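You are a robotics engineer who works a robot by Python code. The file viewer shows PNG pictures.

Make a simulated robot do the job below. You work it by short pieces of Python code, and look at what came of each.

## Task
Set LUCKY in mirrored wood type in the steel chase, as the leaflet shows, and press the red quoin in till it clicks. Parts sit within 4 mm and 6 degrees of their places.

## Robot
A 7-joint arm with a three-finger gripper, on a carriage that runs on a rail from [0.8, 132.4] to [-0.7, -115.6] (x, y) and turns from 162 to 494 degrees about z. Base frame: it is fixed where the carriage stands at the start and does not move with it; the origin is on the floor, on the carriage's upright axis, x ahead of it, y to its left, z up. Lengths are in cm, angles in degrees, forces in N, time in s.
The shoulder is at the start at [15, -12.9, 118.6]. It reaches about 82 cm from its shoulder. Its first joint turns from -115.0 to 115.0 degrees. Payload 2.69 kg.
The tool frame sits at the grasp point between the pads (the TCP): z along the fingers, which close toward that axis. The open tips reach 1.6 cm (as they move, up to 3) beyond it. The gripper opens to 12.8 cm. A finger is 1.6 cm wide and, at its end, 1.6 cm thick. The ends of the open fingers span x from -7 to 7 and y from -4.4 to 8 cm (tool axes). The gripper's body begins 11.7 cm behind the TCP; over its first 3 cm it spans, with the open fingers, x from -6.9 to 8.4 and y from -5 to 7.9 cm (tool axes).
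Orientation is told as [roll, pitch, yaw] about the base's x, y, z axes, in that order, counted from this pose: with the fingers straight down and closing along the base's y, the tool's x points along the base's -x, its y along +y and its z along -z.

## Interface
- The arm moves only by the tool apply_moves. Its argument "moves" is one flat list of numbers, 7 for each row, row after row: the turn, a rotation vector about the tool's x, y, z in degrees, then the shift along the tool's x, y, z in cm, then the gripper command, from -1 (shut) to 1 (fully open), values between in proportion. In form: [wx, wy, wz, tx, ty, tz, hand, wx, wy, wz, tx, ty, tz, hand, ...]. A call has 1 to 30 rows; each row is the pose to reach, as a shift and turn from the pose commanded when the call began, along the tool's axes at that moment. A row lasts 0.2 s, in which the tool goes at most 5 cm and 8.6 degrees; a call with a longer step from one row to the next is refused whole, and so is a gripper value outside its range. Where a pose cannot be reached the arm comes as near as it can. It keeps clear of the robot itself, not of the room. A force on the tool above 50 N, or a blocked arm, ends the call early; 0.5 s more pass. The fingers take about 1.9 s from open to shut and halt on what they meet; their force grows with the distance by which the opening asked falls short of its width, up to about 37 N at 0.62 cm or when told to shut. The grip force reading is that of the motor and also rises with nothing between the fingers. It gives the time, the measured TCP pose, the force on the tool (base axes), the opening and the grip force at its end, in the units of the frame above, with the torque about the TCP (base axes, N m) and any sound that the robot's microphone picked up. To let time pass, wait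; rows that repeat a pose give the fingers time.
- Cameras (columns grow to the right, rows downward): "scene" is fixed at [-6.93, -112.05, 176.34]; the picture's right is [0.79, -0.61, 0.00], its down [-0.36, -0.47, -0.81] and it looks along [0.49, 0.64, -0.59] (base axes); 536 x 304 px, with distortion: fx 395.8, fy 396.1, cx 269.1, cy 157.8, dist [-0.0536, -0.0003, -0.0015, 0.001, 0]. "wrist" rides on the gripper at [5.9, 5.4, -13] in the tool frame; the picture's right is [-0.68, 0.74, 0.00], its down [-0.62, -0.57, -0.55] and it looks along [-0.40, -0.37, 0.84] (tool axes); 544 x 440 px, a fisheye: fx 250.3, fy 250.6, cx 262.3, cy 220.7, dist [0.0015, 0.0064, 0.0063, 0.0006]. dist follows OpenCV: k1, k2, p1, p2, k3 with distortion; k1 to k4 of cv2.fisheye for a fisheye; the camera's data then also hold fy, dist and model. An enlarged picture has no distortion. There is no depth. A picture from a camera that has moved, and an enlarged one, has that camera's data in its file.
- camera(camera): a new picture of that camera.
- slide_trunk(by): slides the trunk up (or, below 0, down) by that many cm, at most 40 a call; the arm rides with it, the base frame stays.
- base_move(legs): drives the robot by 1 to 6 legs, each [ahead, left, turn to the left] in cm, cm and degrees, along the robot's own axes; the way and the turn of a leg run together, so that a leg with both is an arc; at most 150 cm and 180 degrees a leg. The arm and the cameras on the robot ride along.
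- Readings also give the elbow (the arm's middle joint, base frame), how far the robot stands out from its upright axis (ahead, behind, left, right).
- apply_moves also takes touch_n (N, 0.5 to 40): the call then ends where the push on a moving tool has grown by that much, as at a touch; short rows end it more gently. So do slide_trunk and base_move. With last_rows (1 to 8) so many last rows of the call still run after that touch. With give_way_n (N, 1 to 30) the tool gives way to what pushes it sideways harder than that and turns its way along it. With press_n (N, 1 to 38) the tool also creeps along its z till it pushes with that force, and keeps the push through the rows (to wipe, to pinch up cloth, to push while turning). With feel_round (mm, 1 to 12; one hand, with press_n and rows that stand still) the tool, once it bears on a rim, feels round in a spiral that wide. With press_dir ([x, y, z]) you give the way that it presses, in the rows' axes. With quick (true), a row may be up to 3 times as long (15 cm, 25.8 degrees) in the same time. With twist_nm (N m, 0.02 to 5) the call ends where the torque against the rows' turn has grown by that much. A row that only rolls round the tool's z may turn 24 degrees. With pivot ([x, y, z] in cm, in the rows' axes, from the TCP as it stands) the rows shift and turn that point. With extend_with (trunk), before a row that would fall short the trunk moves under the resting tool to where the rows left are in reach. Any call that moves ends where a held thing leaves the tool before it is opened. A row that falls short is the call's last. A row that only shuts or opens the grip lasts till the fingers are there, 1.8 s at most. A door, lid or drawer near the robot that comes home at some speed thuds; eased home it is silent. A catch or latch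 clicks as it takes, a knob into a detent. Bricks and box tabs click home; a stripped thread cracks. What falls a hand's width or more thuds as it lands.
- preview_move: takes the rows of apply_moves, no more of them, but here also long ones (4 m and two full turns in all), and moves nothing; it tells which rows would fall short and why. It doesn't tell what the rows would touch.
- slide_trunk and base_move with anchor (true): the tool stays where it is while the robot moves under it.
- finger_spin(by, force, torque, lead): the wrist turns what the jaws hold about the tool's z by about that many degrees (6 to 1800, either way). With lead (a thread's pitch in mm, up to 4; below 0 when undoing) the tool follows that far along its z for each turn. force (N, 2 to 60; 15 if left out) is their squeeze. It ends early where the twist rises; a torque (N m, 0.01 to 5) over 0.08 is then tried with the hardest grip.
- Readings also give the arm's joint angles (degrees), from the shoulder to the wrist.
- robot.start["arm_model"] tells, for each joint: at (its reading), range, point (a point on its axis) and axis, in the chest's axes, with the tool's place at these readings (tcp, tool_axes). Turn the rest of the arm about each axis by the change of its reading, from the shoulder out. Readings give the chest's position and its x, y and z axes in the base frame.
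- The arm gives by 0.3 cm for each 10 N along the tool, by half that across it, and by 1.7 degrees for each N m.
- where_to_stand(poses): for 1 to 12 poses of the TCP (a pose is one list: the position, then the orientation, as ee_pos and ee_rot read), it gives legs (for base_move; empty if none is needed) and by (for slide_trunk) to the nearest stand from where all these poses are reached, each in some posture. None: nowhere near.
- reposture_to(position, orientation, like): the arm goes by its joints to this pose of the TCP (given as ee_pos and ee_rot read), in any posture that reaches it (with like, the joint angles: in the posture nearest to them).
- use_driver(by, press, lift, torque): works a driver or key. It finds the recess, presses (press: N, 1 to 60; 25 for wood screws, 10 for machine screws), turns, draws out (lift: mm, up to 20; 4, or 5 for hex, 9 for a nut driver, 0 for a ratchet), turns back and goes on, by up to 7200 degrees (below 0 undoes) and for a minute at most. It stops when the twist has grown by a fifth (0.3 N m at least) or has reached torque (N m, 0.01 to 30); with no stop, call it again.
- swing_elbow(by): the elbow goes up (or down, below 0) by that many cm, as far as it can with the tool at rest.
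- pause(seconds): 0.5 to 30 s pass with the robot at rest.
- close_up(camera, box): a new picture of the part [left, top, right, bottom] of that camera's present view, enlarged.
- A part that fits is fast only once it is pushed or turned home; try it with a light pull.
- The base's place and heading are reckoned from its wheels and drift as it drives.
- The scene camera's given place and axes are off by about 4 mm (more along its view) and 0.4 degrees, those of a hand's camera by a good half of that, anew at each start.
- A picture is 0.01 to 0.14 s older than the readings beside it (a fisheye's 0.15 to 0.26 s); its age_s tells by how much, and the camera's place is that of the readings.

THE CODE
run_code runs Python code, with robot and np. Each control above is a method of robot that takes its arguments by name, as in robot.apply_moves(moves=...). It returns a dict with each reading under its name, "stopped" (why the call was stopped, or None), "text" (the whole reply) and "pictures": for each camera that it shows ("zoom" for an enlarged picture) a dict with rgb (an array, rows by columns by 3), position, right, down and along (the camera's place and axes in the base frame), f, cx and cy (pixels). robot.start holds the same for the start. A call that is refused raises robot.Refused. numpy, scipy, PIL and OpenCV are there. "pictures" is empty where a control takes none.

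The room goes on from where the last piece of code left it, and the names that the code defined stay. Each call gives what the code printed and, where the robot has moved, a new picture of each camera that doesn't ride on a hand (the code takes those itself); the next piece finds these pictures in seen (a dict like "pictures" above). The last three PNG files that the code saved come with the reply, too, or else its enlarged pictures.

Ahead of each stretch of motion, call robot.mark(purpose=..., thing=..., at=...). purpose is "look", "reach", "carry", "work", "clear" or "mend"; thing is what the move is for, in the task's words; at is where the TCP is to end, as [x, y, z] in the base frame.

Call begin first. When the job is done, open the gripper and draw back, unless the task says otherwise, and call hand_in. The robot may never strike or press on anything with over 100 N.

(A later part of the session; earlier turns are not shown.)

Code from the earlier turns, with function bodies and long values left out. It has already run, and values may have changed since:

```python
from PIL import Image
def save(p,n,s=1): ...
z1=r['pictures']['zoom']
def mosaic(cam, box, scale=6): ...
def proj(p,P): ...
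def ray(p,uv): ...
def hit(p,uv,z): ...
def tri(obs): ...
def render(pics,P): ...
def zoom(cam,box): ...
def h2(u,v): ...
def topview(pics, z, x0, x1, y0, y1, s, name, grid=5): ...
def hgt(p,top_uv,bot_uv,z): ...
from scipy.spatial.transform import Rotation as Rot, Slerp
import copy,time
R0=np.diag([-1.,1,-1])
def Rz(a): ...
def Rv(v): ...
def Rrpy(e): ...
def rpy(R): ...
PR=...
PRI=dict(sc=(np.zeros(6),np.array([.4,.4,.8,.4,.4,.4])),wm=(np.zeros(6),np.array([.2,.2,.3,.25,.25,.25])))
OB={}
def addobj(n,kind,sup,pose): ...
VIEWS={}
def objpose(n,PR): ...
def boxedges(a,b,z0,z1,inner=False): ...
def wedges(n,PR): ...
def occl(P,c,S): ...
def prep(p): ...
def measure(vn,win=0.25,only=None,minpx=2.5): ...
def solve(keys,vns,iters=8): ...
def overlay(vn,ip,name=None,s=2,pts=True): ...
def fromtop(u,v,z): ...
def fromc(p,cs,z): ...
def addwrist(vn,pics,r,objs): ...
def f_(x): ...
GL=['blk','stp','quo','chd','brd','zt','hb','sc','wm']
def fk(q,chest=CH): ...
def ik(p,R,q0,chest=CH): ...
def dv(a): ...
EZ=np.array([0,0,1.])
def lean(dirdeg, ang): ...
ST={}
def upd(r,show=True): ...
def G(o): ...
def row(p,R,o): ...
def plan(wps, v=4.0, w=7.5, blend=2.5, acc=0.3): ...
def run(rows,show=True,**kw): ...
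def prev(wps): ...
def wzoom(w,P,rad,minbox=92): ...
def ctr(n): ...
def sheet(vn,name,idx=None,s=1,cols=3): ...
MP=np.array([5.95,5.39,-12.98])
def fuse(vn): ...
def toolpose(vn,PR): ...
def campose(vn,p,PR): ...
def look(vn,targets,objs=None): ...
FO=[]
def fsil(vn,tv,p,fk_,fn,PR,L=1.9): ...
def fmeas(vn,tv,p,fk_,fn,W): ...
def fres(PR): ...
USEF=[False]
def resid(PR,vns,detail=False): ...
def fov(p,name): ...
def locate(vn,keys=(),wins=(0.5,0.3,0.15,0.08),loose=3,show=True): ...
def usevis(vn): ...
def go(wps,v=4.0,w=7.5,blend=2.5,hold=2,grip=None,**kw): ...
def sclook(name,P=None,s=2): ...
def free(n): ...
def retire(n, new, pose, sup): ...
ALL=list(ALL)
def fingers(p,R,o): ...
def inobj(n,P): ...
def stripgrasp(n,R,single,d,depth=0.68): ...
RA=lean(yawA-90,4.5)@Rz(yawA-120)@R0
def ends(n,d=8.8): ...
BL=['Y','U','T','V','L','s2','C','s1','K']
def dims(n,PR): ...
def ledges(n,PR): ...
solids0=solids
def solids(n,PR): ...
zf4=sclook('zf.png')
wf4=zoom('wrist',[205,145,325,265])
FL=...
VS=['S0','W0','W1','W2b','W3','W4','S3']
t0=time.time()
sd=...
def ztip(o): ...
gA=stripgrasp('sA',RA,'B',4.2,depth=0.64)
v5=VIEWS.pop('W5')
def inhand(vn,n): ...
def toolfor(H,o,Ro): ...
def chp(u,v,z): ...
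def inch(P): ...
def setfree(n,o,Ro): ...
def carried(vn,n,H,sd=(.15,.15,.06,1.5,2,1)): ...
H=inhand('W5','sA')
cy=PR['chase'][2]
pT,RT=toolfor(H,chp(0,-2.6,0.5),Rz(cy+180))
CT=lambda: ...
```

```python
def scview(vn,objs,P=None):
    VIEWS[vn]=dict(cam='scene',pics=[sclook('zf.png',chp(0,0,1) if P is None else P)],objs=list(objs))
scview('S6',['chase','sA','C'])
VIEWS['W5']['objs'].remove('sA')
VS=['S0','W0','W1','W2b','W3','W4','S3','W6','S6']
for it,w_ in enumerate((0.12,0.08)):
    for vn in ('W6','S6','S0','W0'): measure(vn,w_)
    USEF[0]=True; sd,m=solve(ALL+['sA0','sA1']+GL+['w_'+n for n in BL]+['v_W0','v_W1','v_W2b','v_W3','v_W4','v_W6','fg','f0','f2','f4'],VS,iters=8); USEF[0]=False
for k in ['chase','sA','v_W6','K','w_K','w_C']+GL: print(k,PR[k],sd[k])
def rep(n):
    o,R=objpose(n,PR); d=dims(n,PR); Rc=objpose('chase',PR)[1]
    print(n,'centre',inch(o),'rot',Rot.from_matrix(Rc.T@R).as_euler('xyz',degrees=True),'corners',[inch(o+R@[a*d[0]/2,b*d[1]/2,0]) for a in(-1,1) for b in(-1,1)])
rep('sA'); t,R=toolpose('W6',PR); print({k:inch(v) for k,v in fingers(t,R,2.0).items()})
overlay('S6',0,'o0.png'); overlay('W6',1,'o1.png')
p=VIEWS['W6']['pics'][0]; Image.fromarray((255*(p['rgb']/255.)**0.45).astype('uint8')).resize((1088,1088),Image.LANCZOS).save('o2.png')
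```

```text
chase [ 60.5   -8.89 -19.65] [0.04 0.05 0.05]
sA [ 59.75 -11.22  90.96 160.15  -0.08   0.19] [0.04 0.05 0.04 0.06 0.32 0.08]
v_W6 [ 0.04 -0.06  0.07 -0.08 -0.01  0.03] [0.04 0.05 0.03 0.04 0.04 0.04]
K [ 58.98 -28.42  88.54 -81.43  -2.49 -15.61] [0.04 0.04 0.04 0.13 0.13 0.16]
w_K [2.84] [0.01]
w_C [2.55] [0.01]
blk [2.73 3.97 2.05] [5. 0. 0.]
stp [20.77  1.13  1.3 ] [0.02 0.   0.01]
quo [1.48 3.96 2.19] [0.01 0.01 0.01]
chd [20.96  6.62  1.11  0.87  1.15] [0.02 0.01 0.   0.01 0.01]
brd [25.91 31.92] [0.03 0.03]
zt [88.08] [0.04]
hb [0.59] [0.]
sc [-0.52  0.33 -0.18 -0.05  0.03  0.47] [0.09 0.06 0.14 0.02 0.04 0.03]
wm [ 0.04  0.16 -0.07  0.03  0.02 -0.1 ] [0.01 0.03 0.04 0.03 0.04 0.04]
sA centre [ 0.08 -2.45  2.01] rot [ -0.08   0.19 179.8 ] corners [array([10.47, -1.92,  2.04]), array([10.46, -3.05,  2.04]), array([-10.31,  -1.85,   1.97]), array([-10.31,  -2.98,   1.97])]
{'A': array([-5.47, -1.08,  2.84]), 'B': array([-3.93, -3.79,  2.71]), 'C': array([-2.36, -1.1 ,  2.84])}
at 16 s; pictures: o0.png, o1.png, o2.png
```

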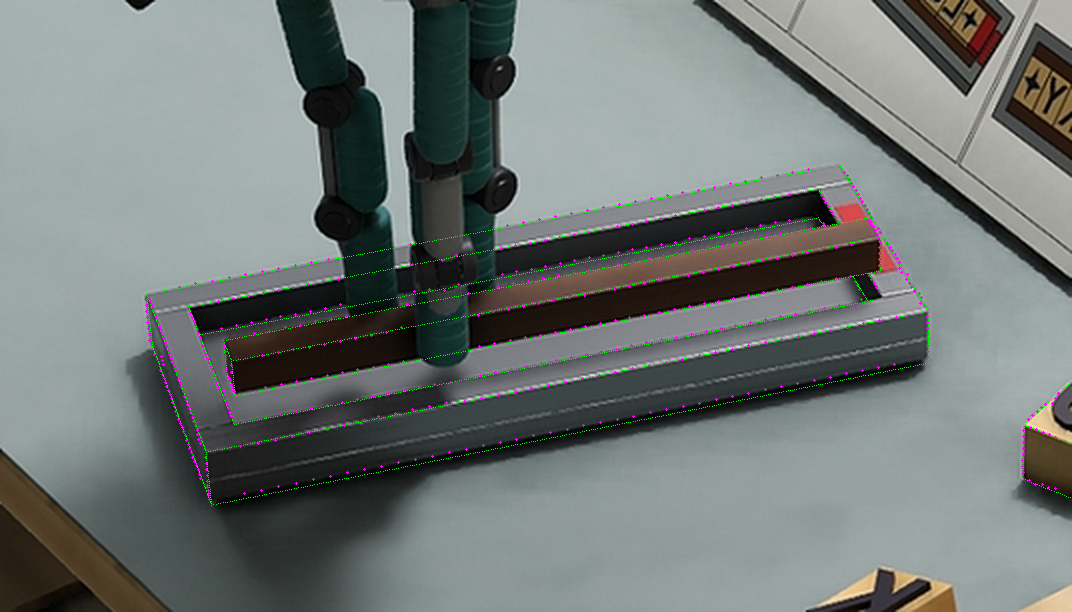

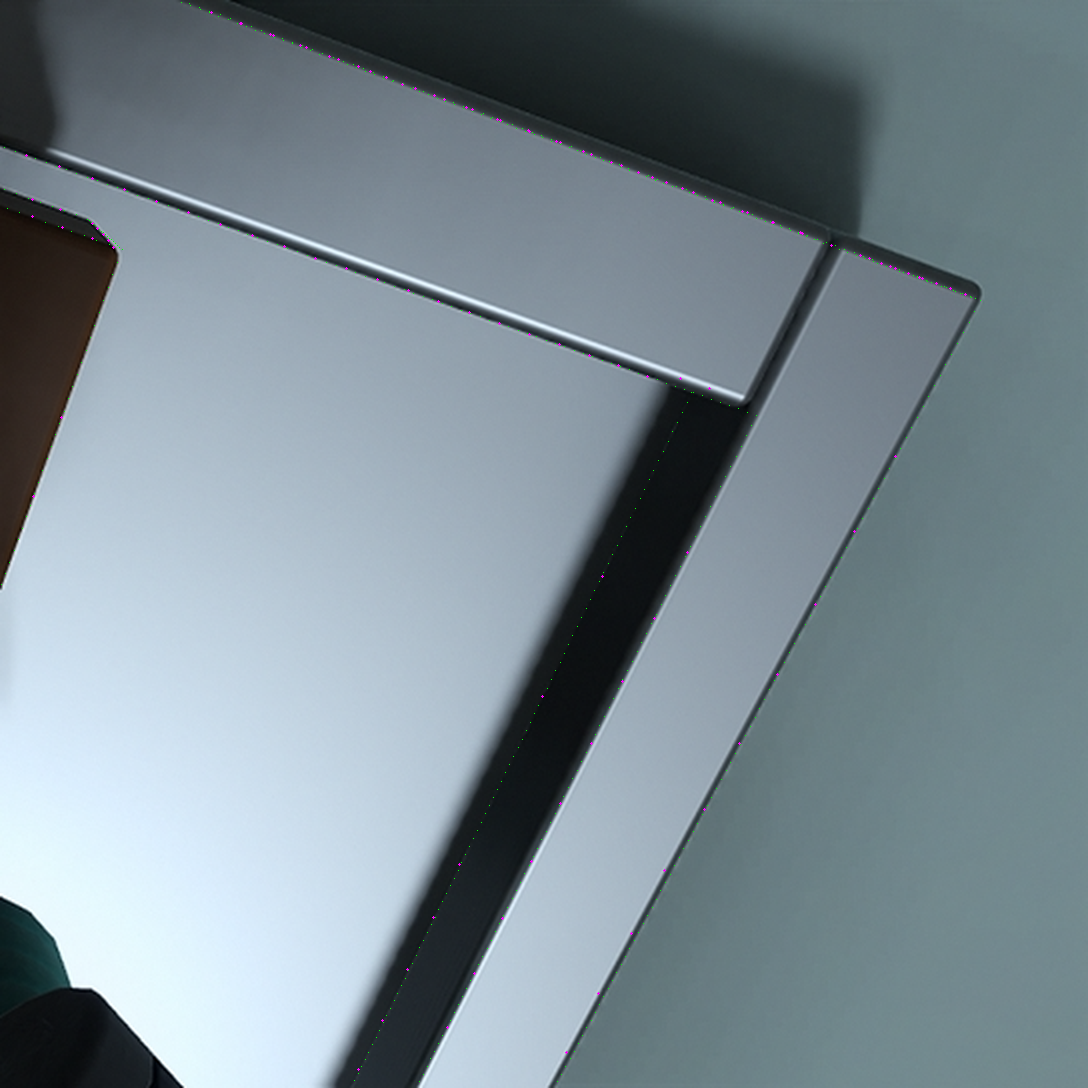

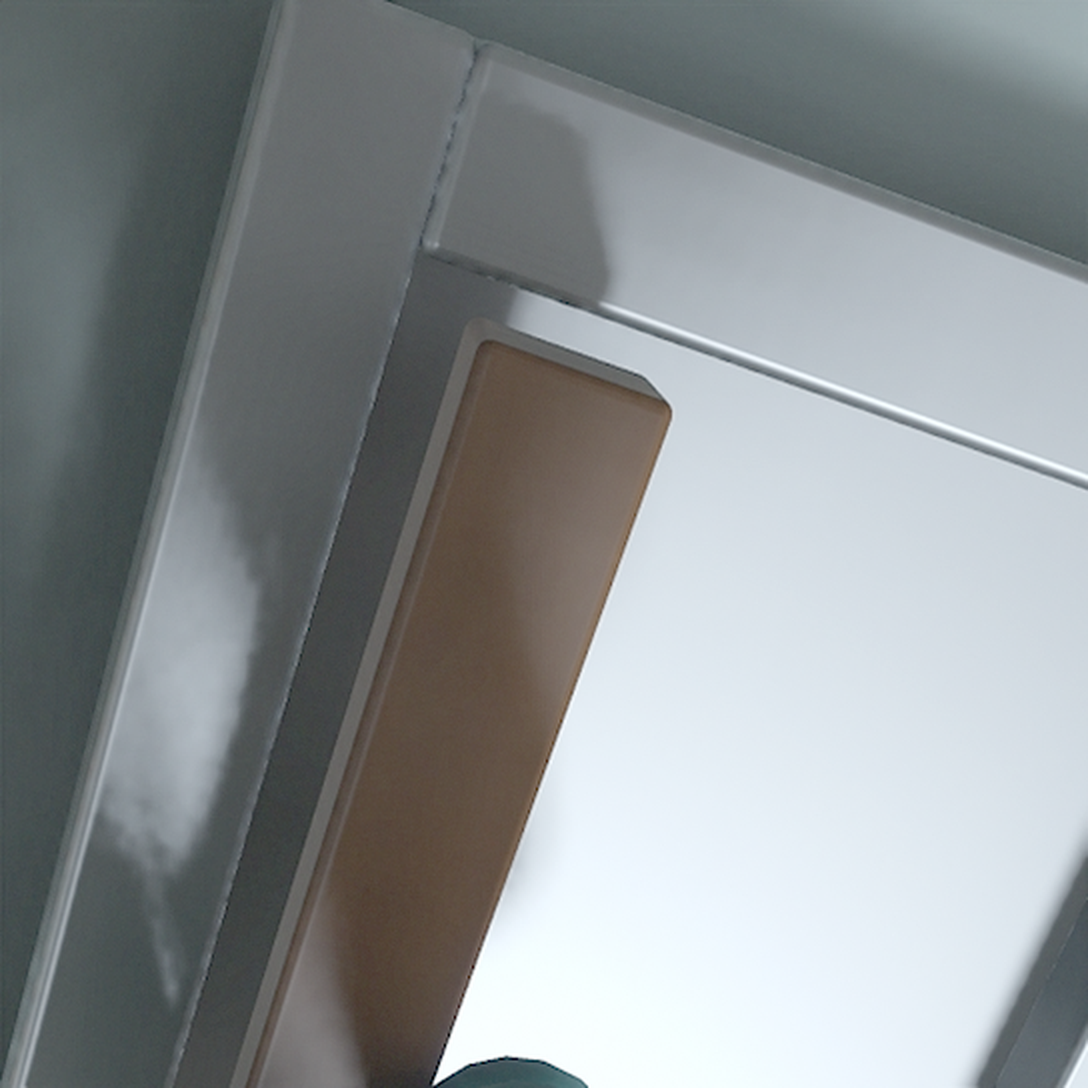

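```python
H=inhand('W6','sA'); usevis('W6'); cy=PR['chase'][2]
wp=[(*toolfor(H,chp(-0.01,v,z),Rz(cy+180)),1.7) for v,z in [(-2.55,1.45),(-2.58,0.85),(-2.75,0.56)]]
go(wp,v=0.4,blend=0.2,touch_n=4)
look('W7',CT()+[(ctr('K'),3.5),(ctr('C'),3.5),(ctr('Q'),3.5)])
def drop(n,keep):
    for vn,V in VIEWS.items():
        if vn not in keep:
            V['objs']=[o for o in V['objs'] if o!=n]; V['obs']=[o for o in V.get('obs',[]) if o[1]!=n]
drop('sA',['W7'])
carried('W7','sA',H); locate('W7',['sA'],wins=(0.3,0.15,0.08))
def both(wv,sv,keys,objs):
    scview(sv,objs)
    for w_ in (0.12,0.08):
        measure(sv,w_); measure(wv,0.08); sd,m=solve(['v_'+wv]+keys,[wv,sv])
both('W7','S7',['sA'],['chase','sA'])
rep('sA'); t,R=toolpose('W7',PR); print({k:inch(v) for k,v in fingers(t,R,2.0).items()})
def gam(p,name,s=2,g=0.55):
    im=Image.fromarray((255*(p['rgb']/255.)**g).astype('uint8')); im.resize((int(im.width*s),int(im.height*s)),Image.LANCZOS).save(name)
gam(VIEWS['W7']['pics'][0],'o1.png');gam(VIEWS['W7']['pics'][4],'o2.png')
```

```text
{'time_s': 18.0, 'ee_pos': [56.28, -9.8, 93.08], 'ee_rot': [1.4, -2.4, 40.6], 'ft_force': [0.1, 0.2, 3.6], 'moment': [-0.11, -0.18, 0.03], 'opening': 2.01, 'gripper_force': 17.6, 'joint angles': [-5.2, -21.5, 44.3, 102.8, -5.3, 35.8, -26.9], 'stopped': None}
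    ['mean force: [0.33, 0.35, 3.4]', "joints allow a turn about the tool's z of: [210.0, -150.0]", 'chest position: [-0.26, -29.39, 120.6]']
W7 corr [-0.02 -0.06  0.07  0.04 -0.09 -0.03] med 0.44 tool [56.11 -9.83 93.16] [ 1.36 -2.57 40.64]
   sA [ 59.84 -11.45  89.68 160.54   0.39   2.94] [0.01 0.01 0.04 0.05 0.36 0.24]
sA centre [ 0.23 -2.63  0.78] rot [   0.07    2.6  -179.75] corners [array([10.6 , -2.02,  1.25]), array([10.6 , -3.15,  1.25]), array([-10.15,  -2.11,   0.31]), array([-10.15,  -3.25,   0.31])]
{'A': array([-5.38, -1.33,  1.49]), 'B': array([-3.8 , -4.01,  1.36]), 'C': array([-2.26, -1.31,  1.5 ])}
at 18 s; pictures: scene, zf.png, o1.png, o2.png
```

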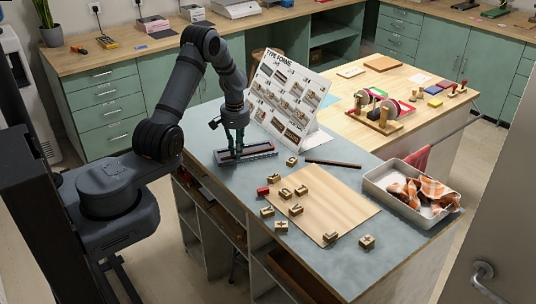

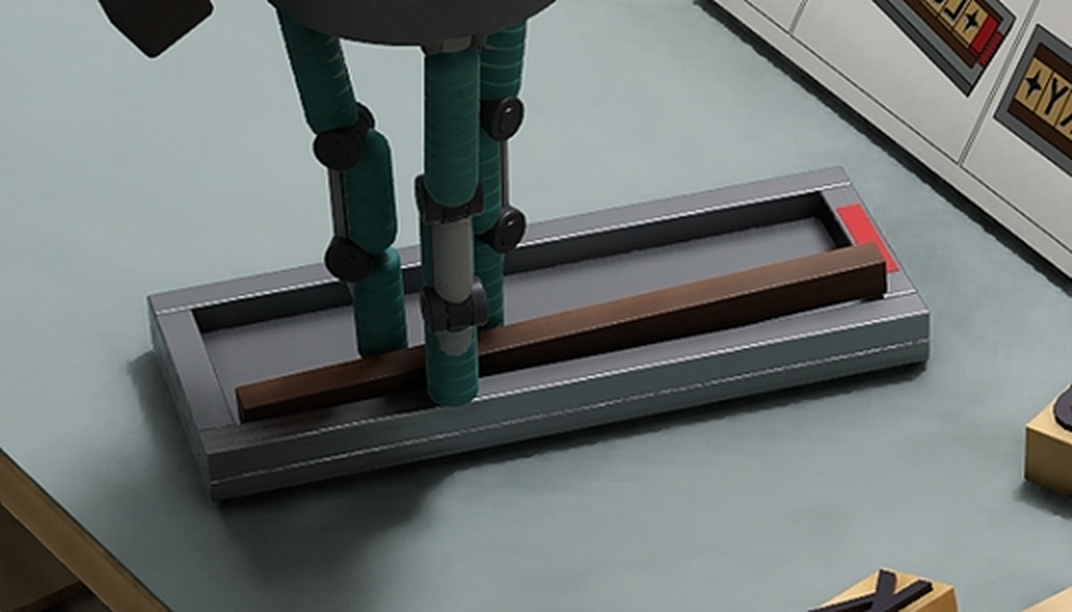

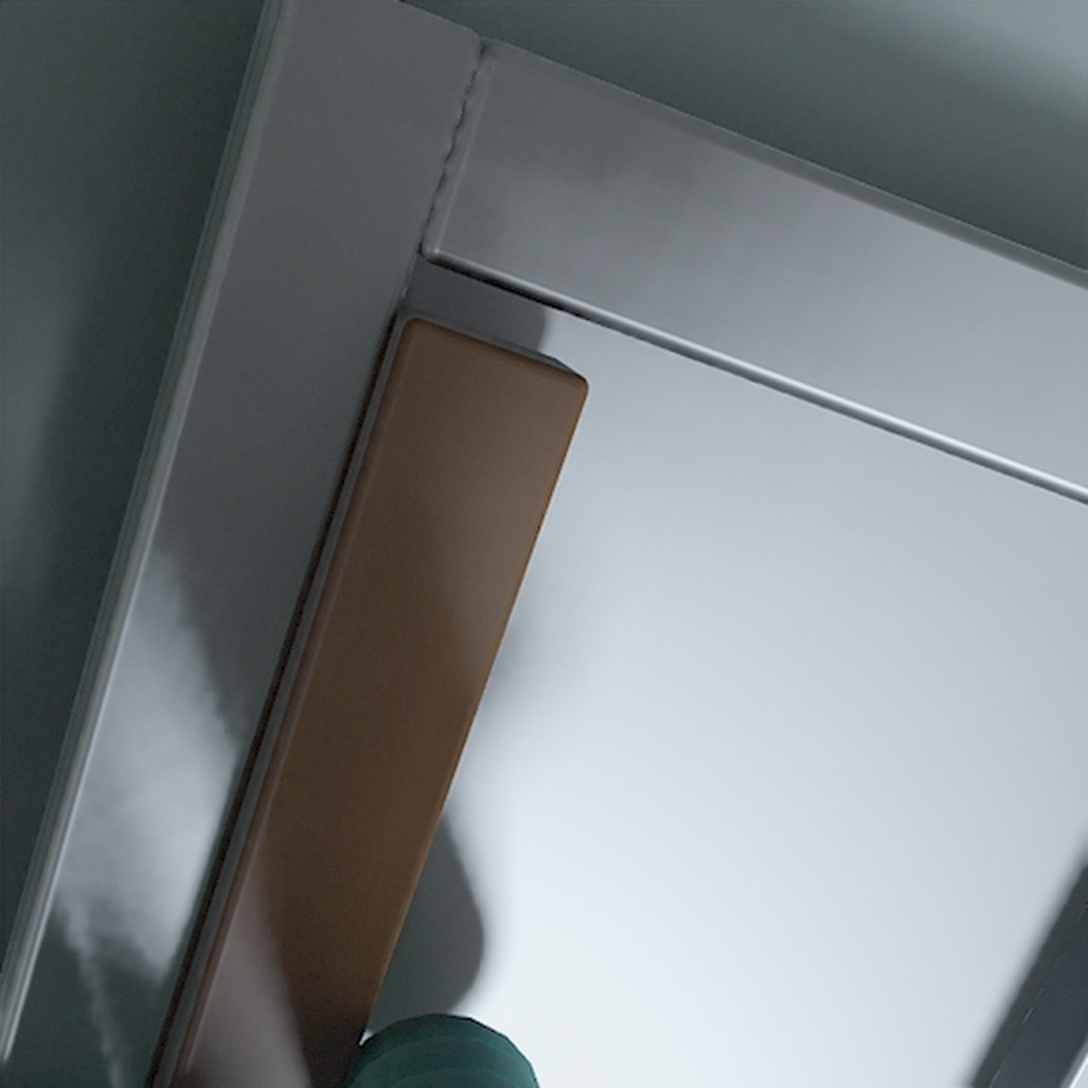

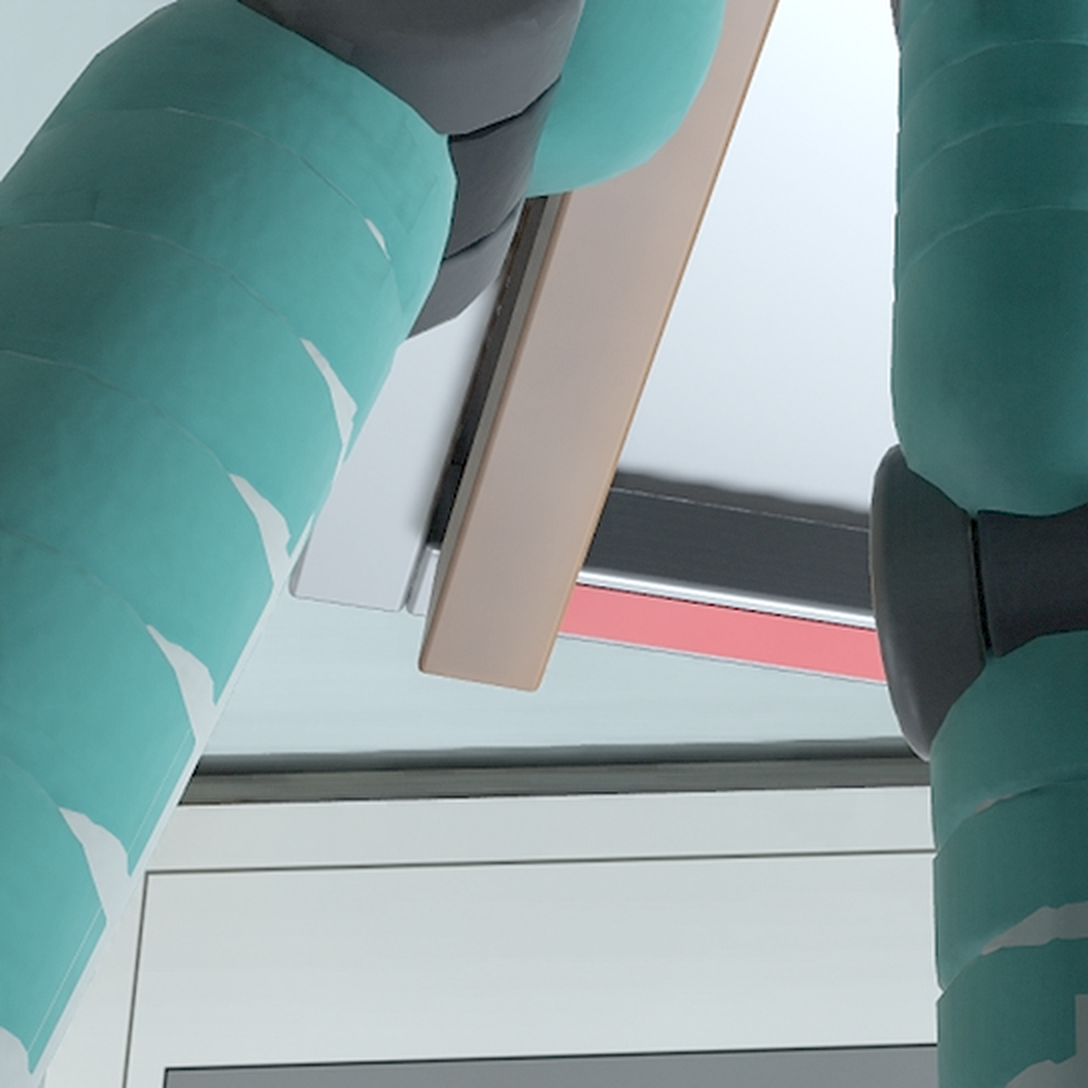

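```python
LOG=[]
def run(rows,show=True,**kw):
    p0,R0_=ST['p'].copy(),ST['R'].copy()
    r=robot.apply_moves(moves=[float(x) for x in np.ravel(rows)],**kw); ST['o']=(rows[-1][6]+1)*6.4; LOG.append((p0,R0_,np.array(rows),{k:v for k,v in r.items() if k!='pictures'})); return upd(r,show)
H=inhand('W7','sA'); usevis('W7'); Ro=objpose('sA',PR)[1]
wp=[(*toolfor(H,chp(-0.07,-2.63,0.80),Ro),1.7),(*toolfor(H,chp(-0.07,-2.72,0.68),Rz(cy+179.95)@Rv([0,0.6,0])),1.7)]
rows=plan(wp[:1],v=0.3); rows+=[rows[-1]]*1
for t in (0.25,0.5,0.75,1,1,1,1):
    Rm=Slerp([0,1],Rot.from_matrix([wp[0][1],wp[1][1]]))(t).as_matrix(); rows.append(row(wp[0][0]*(1-t)+wp[1][0]*t,Rm,1.7))
run(rows,touch_n=6)
look('W8',CT()+[(ctr('K'),3.5),(ctr('C'),3.5),(ctr('Q'),3.5)]); drop('sA',['W8'])
carried('W8','sA',H,(.15,.15,.2,1.5,2,2)); locate('W8',['sA'],wins=(0.4,0.3,0.15,0.08)); both('W8','S8',['sA'],['chase','sA'])
rep('sA'); t,R=toolpose('W8',PR); print({k:inch(v) for k,v in fingers(t,R,2.0).items()},'aim',wp[1][0],rpy(wp[1][1]))
gam(VIEWS['W8']['pics'][0],'o1.png');gam(VIEWS['W8']['pics'][4],'o2.png')
```

```text
{'time_s': 20.4, 'ee_pos': [55.96, -9.82, 93.13], 'ee_rot': [3.1, -1.4, 40.4], 'ft_force': [2.9, 0.6, 3.1], 'moment': [-0.05, -0.1, 0.14], 'opening': 2.01, 'gripper_force': 17.4, 'joint angles': [-4.9, -21.1, 45.0, 101.0, -4.1, 39.0, -29.7], 'stopped': None}
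    ['mean force: [2.66, 0.09, 2.77]', "joints allow a turn about the tool's z of: [210.0, -140.0]", 'chest position: [-0.22, -29.39, 120.6]']
W8 corr [ 0.05  0.03  0.05 -0.06 -0.04 -0.07] med 0.48 tool [55.93 -9.8  93.16] [ 2.99 -1.4  40.22]
   sA [ 59.48 -11.41  89.64 160.26  -0.1    0.68] [0.02 0.02 0.07 0.07 0.9  0.35]
sA centre [-0.1  -2.69  0.67] rot [ -1.05   0.7  179.9 ] corners [array([10.29, -2.14,  0.8 ]), array([10.28, -3.27,  0.78]), array([-10.49,  -2.1 ,   0.55]), array([-10.49,  -3.24,   0.53])]
{'A': array([-5.64, -1.37,  1.55]), 'B': array([-4.09, -4.07,  1.37]), 'C': array([-2.52, -1.37,  1.45])} aim [55.93 -9.83 93.2 ] [ 3.13 -1.62 40.27]
at 20 s; pictures: scene, zf.png, o1.png, o2.png
```

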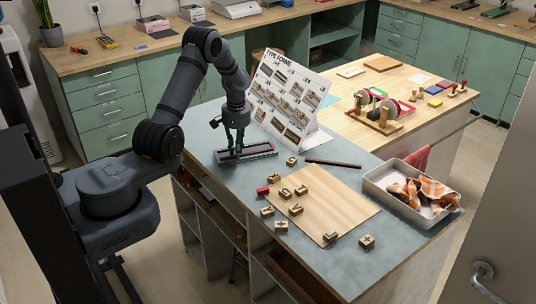

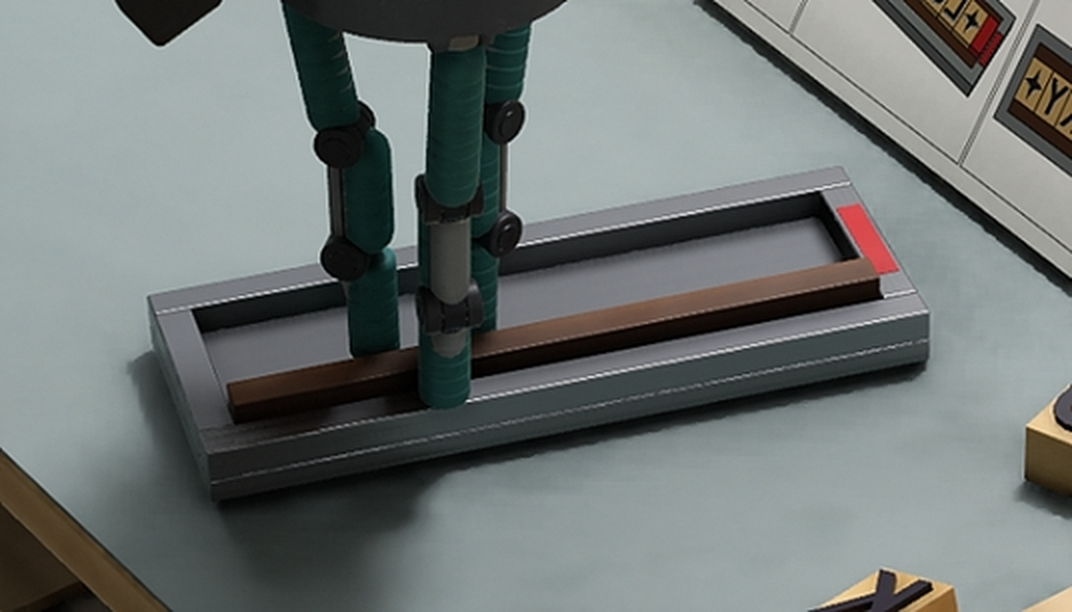

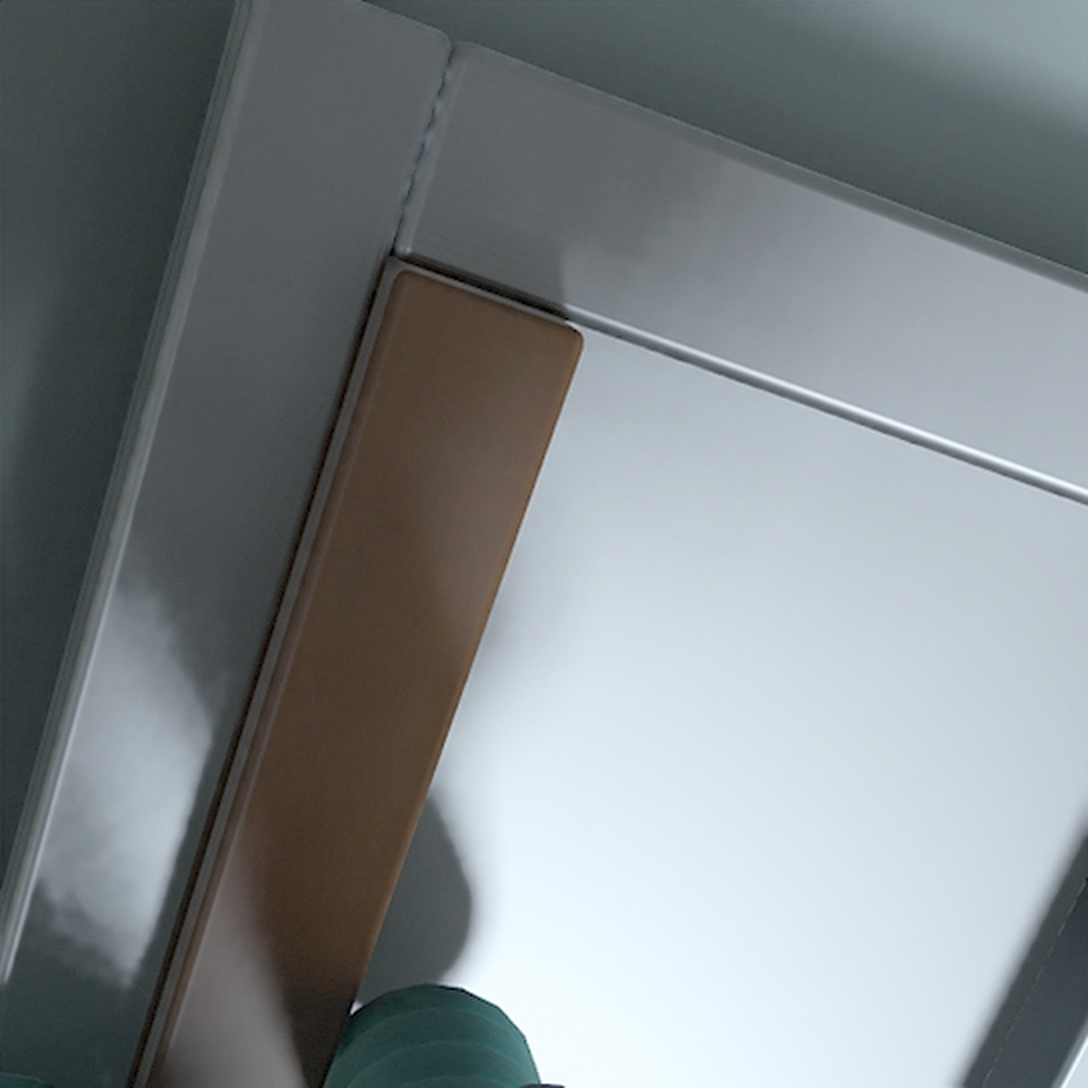

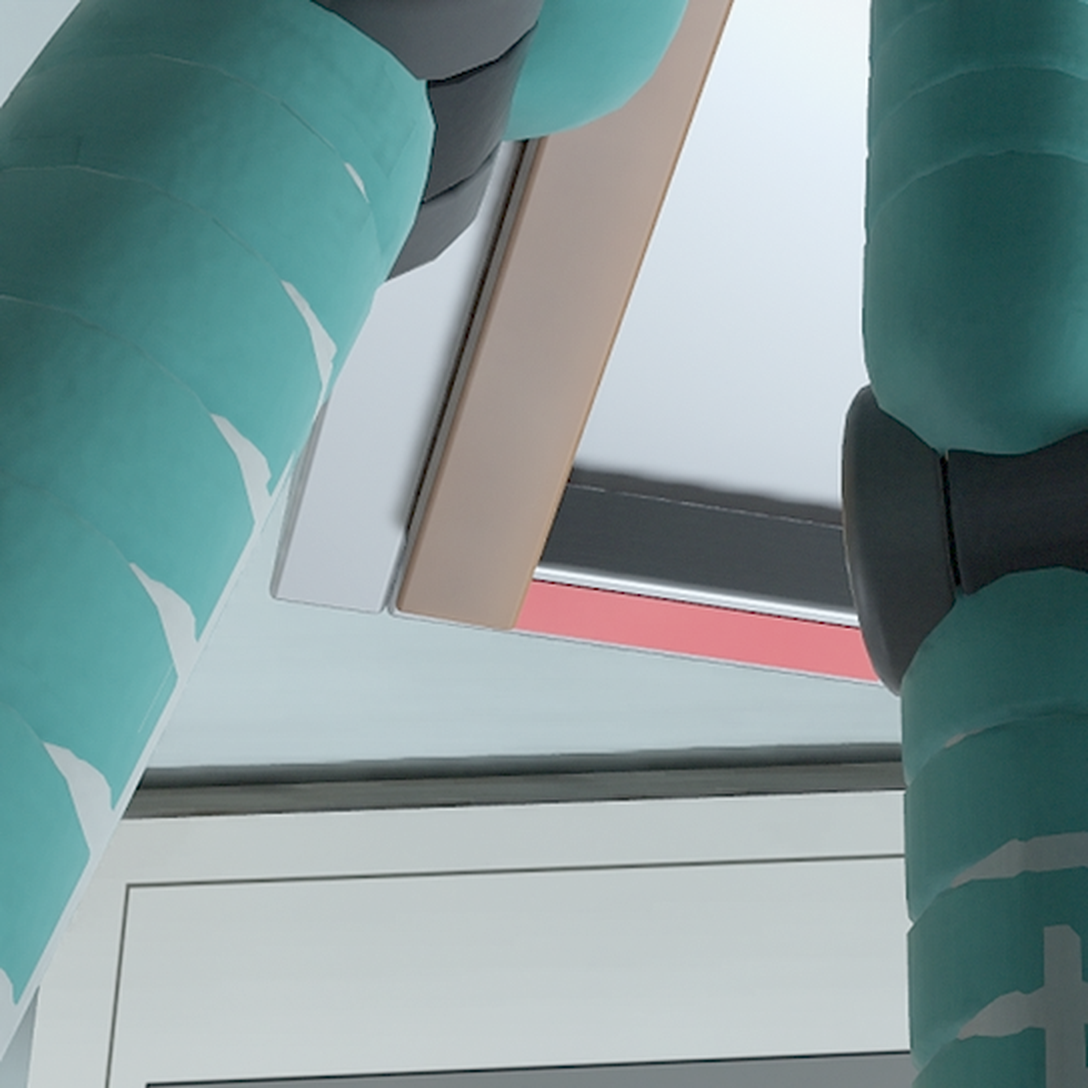

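```python
usevis('W8')
robot.mark(purpose='clear',thing='first wooden strip',at=[float(x) for x in ST['p']+[0,0,4]])
run([row(ST['p']+[0,0,0.03],ST['R'],2.8),row(ST['p']+[0,0,0.15],ST['R'],2.8),row(ST['p']+[0,0,0.15],ST['R'],2.8)])
look('W9',CT()+[(ctr('K'),3.5),(ctr('C'),3.5),(ctr('Q'),3.5)]); drop('sA',['W9'])
def seat(n,u,v,yaw): OB[n]=(OB[n][0],'chase'); PR[n]=np.r_[chp(u,v,0)[:2],yaw]; PRI.pop(n,None)
seat('sA',-0.07,-2.69,cy+180); locate('W9',['sA'],wins=(0.3,0.15,0.08)); both('W9','S9',['sA'],['chase','sA']); rep('sA')
gam(VIEWS['W9']['pics'][0],'o1.png');gam(VIEWS['W9']['pics'][4],'o2.png')
```

```text
{'time_s': 21.8, 'ee_pos': [55.82, -9.92, 93.17], 'ee_rot': [3.5, -1.1, 40.3], 'ft_force': [0.8, -0.3, 1.6], 'moment': [-0.01, -0.06, 0.05], 'opening': 2.76, 'gripper_force': 0.1, 'joint angles': [-4.7, -21.2, 45.0, 100.8, -3.6, 39.5, -30.5], 'stopped': None}
    ["joints allow a turn about the tool's z of: [210.0, -140.0]", 'chest position: [-0.23, -29.38, 120.59]']
W9 corr [ 0.13  0.01 -0.02 -0.11 -0.05 -0.07] med 0.68 tool [55.85 -9.83 93.18] [ 3.32 -1.14 40.26]
   sA [ 59.53 -11.31 160.47] [0.01 0.   0.02]
sA centre [-0.1  -2.61 -0.  ] rot [   0.      0.   -179.88] corners [array([10.29, -2.02, -0.  ]), array([10.29, -3.16, -0.  ]), array([-10.49,  -2.07,  -0.  ]), array([-10.49,  -3.2 ,  -0.  ])]
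at 22 s; pictures: scene, zf.png, o1.png, o2.png
```

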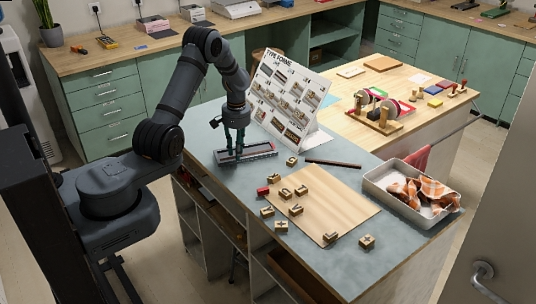

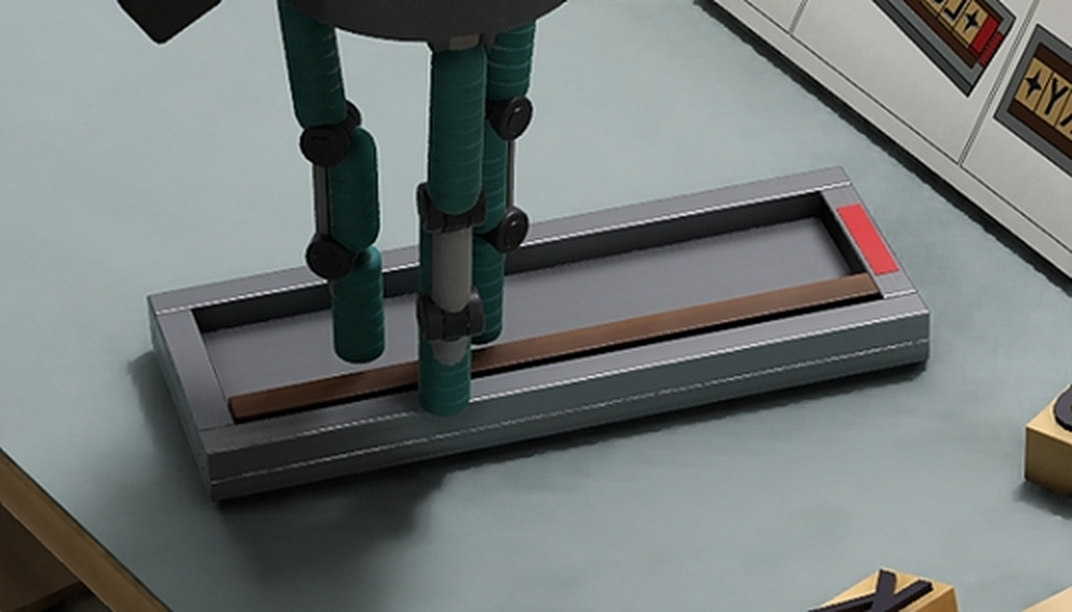

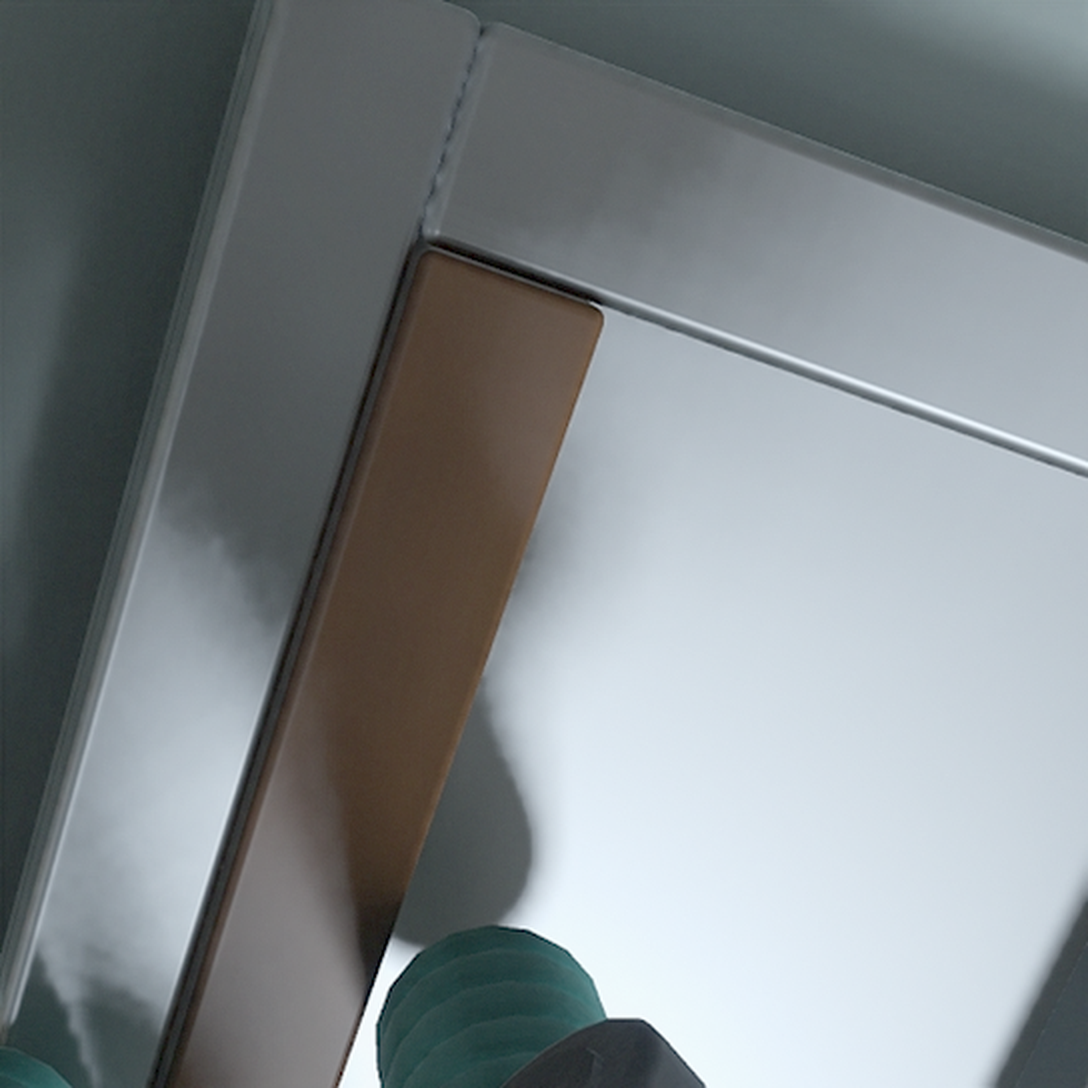

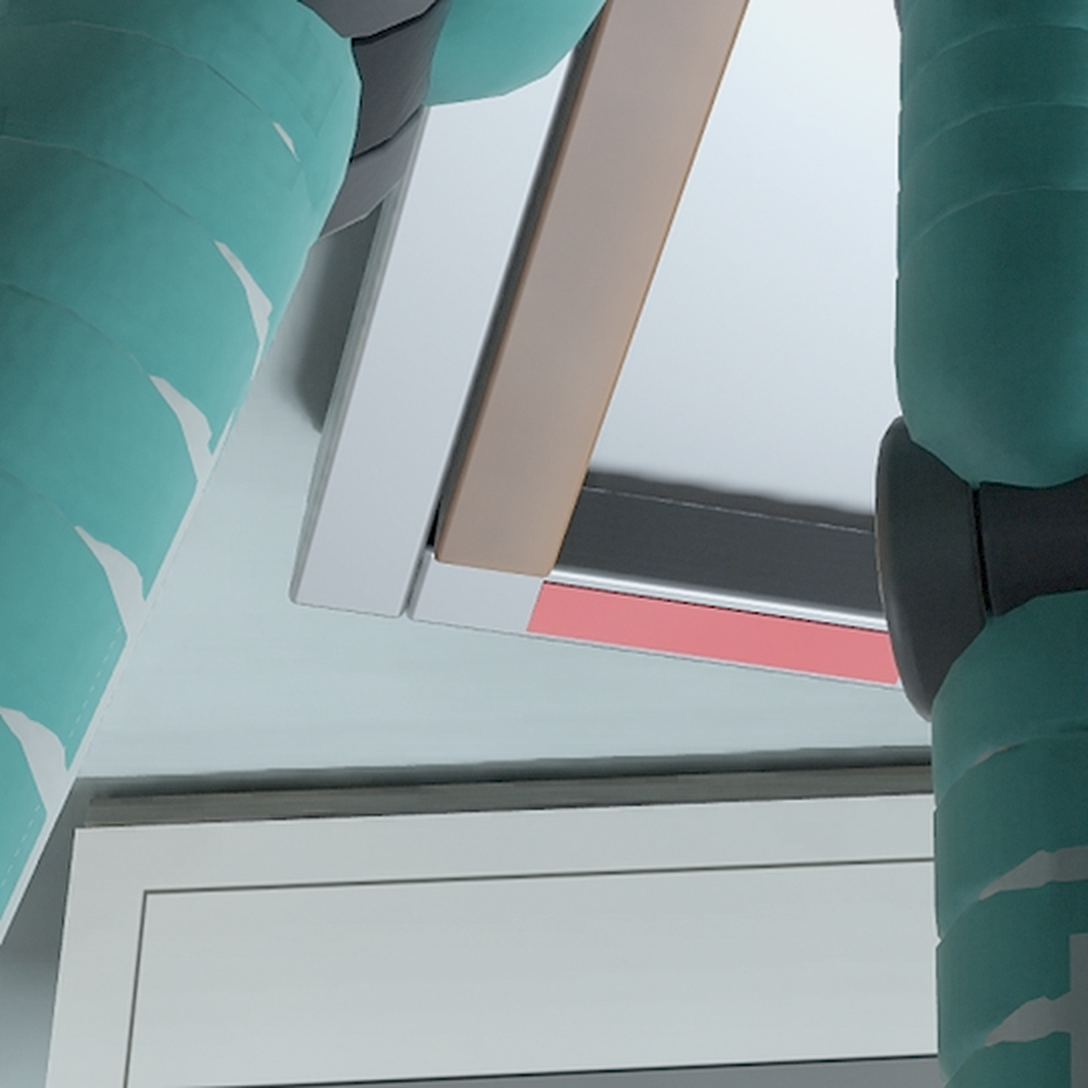

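```python
free('sA'); PRI['sA']=(PR['sA'].copy(),np.array([1,1,1,3,.01,.01])); both('W9','S9',['sA'],['chase','sA']); rep('sA')
q=campose('W9',VIEWS['W9']['pics'][4],PR)
o,Rc=objpose('chase',PR)
for uv in [(600,490),(860,525),(600,570),(860,612)]:
    d=ray(q,h2(*uv))@Rc; c=inch(q['position']); print(c+d*(10.47-c[0])/d[0])
yawB=PR['sB'][2]; RB=lean(15,7.5)@Rz(yawB)@R0
gB=stripgrasp('sB',RB,'A',-6.3,depth=0.64)
for o_ in (4.2,2.07): print(o_,{k:inobj('sB',v) for k,v in fingers(gB,RB,o_).items()})
usevis('W9')
hB=gB-RB[:,2]*3
wp=[(ST['p']+[0,0,5.5],ST['R'],2.8),(np.array([67,-25,99.]),lean(15,4)@Rz(-15)@R0,4.2),(gB-RB[:,2]*6,RB,4.2),(hB,RB,4.2)]
prev(wp+[(gB,RB,4.2)]); print(gB,rpy(RB),ik(gB,RB,np.array([0,0,70,40,-15,70,10.]),np.array([-0.1,-29.35,120.55])))
# leaflet corners
qz=campose('S0',z1,PR); b0=hit(qz,(281,292),88.1); b1=hit(qz,(141,181),88.1); e=(b1-b0)/np.linalg.norm(b1-b0)
d=ray(qz,(376,106)); t0_=qz['position']+d*((b0-qz['position'])@e)/(d@e); print(b0,b1,t0_,'cam',gB+RB@MP,hB+RB@MP)
```

```text
sA centre [-0.1  -2.63  0.06] rot [   0.      0.   -179.87] corners [array([10.29, -2.04,  0.06]), array([10.29, -3.17,  0.06]), array([-10.49,  -2.09,   0.06]), array([-10.48,  -3.22,   0.06])]
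[10.47 -1.56  0.12]
[10.47  1.33  0.05]
[10.47 -1.5   1.1 ]
[10.47  1.3   1.14]
4.2 {'A': array([-6.26,  2.52,  0.79]), 'B': array([-8.76, -1.79,  0.14]), 'C': array([-3.74, -1.8 ,  0.4 ])}
2.07 {'A': array([-6.27,  1.45,  0.83]), 'B': array([-7.85, -1.28,  0.41]), 'C': array([-4.67, -1.29,  0.58])}
17 every row is in reach
[ 77.57 -29.33  91.43] [  6.86  -3.05 -51.16] (array([  0.24,   0.71,  81.87,  21.45, -21.41,  82.29,  25.8 ]), np.float64(0.016382434282593557))
[ 75.67 -20.33  88.1 ] [78.46 20.95 88.1 ] [ 91.5  -21.4  114.24] cam [ 76.36 -21.76 104.63] [ 75.98 -21.86 107.6 ]
at 22 s; pictures: scene, zf.png
```

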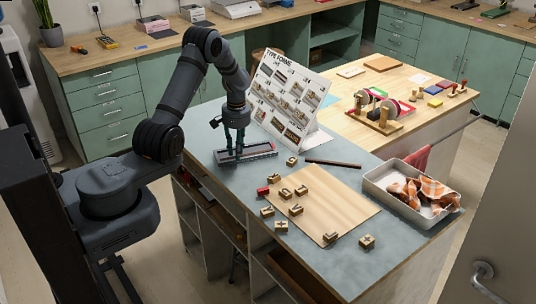

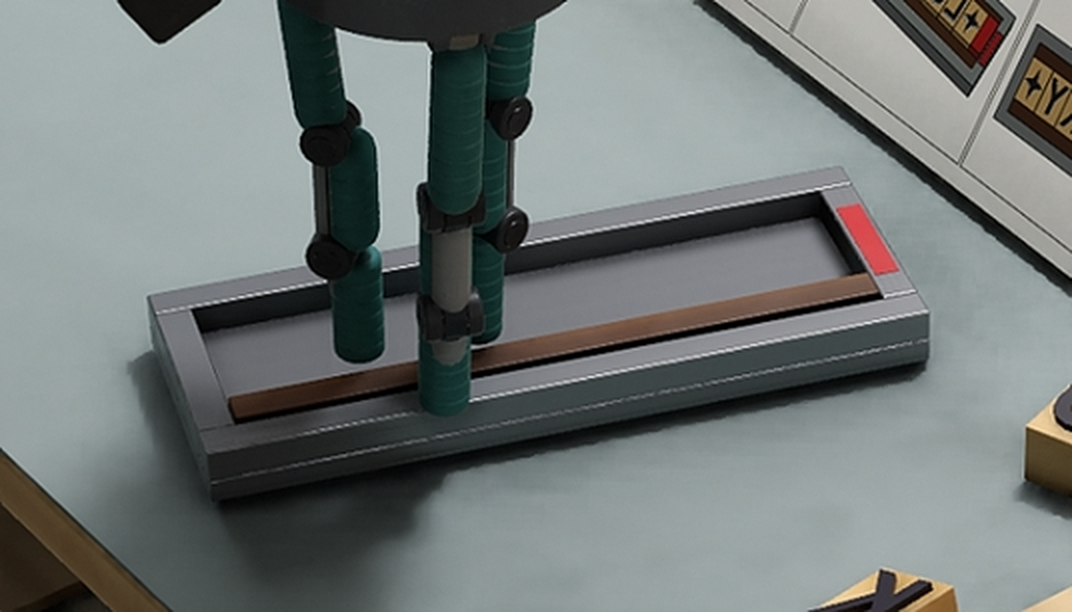

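```python
PR['chd'][3]=0.93; PR['chd'][4]=1.10
seat('sA',-0.1,-2.63,cy+180.13)
RB=lean(15,8)@Rz(yawB)@R0; nB=dv(yawB+90)
gB=stripgrasp('sB',RB,'A',-6.65,depth=0.62)
def bclear(P):
    x,y,_=inobj('board',P); a=x-PR['brd'][0]/2; b=y-PR['brd'][1]/2; return round(float(np.hypot(max(a,0),max(b,0))-0.8),2)
for off,dz,o_ in [(0.15,0.38,4.6),(0.55,0.33,4.6),(0.55,0.33,2.6),(0.55,0,2.6),(0.55,0,2.05)]:
    print({k:(inobj('sB',v),bclear(v)) for k,v in fingers(gB+off*nB+dz*EZ,RB,o_).items()})
usevis('W9'); P1=gB+0.15*nB+0.38*EZ
wp=[(ST['p']+[0,0,5.5],ST['R'],2.8),(np.array([67,-25,99.]),lean(15,4)@Rz(-15)@R0,4.6),(P1-RB[:,2]*5.5,RB,4.6),(P1+2.2*EZ,RB,4.6)]
prev(wp+[(gB+0.55*nB,RB,4.2)])
rows=plan(wp); k=next(i for i,x in enumerate(rows) if x[5]<-3.2)
robot.mark(purpose='reach',thing='second wooden strip',at=[float(x) for x in gB+0.55*nB])
go(wp,hold=3)
look('W10',ends('sB')+[(ctr('sB')-3*dv(yawB),3.5),(ctr('C'),3.5),(ctr('T'),3.5),(ctr('K'),3.5),(ctr('U'),3.5),(ctr('V'),4),(np.array([77,-61,88.7]),4)])
locate('W10',['sB']); sheet('W10','o1.png'); t,R=toolpose('W10',PR); print('aim',ST['aim'][0],rpy(ST['aim'][1])); print({k:(inobj('sB',v),bclear(v)) for k,v in fingers(t,R,4.6).items()})
```

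```text
{'A': (array([-6.61,  2.88,  1.22]), 2.97), 'B': (array([-9.28, -1.73,  0.48]), 0.51), 'C': (array([-3.92, -1.75,  0.78]), 0.43)}
{'A': (array([-6.61,  3.28,  1.17]), 3.37), 'B': (array([-9.28, -1.33,  0.43]), 0.76), 'C': (array([-3.92, -1.35,  0.73]), 0.74)}
{'A': (array([-6.62,  2.27,  1.16]), 2.37), 'B': (array([-8.42, -0.85,  0.66]), 0.4), 'C': (array([-4.79, -0.86,  0.87]), 0.56)}
{'A': (array([-6.62,  2.27,  0.83]), 2.37), 'B': (array([-8.42, -0.85,  0.33]), 0.4), 'C': (array([-4.79, -0.86,  0.54]), 0.56)}
{'A': (array([-6.62,  1.99,  0.86]), 2.09), 'B': (array([-8.19, -0.72,  0.42]), 0.3), 'C': (array([-5.03, -0.73,  0.6 ]), 0.5)}
17 every row is in reach
{'time_s': 26.0, 'ee_pos': [77.51, -29.1, 93.95], 'ee_rot': [7.3, -3.3, -51.4], 'ft_force': [-0.1, 0.1, 0.5], 'moment': [0.0, -0.01, -0.02], 'opening': 4.61, 'gripper_force': 0.1, 'joint angles': [-0.6, 1.0, 75.9, 28.8, -20.4, 79.8, 27.0], 'stopped': None}
    ['mean force: [-0.09, -0.06, 0.34]', "joints allow a turn about the tool's z of: [150.0, -200.0]", 'chest position: [-0.25, -29.38, 120.6]']
W10 corr [ 0.04  0.04 -0.08  0.01  0.08 -0.12] med 0.9 tool [ 77.42 -29.07  93.92] [  7.27  -3.23 -51.55]
   sB [ 82.16 -33.87 -51.18] [0.01 0.01 0.06]
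aim [ 77.45 -28.97  94.03] [  7.31  -3.25 -51.18]
{'A': (array([-6.55,  2.77,  3.31]), 2.89), 'B': (array([-9.23, -1.82,  2.57]), 0.42), 'C': (array([-3.87, -1.86,  2.88]), 0.38)}
at 26 s; pictures: scene, o1.png
```

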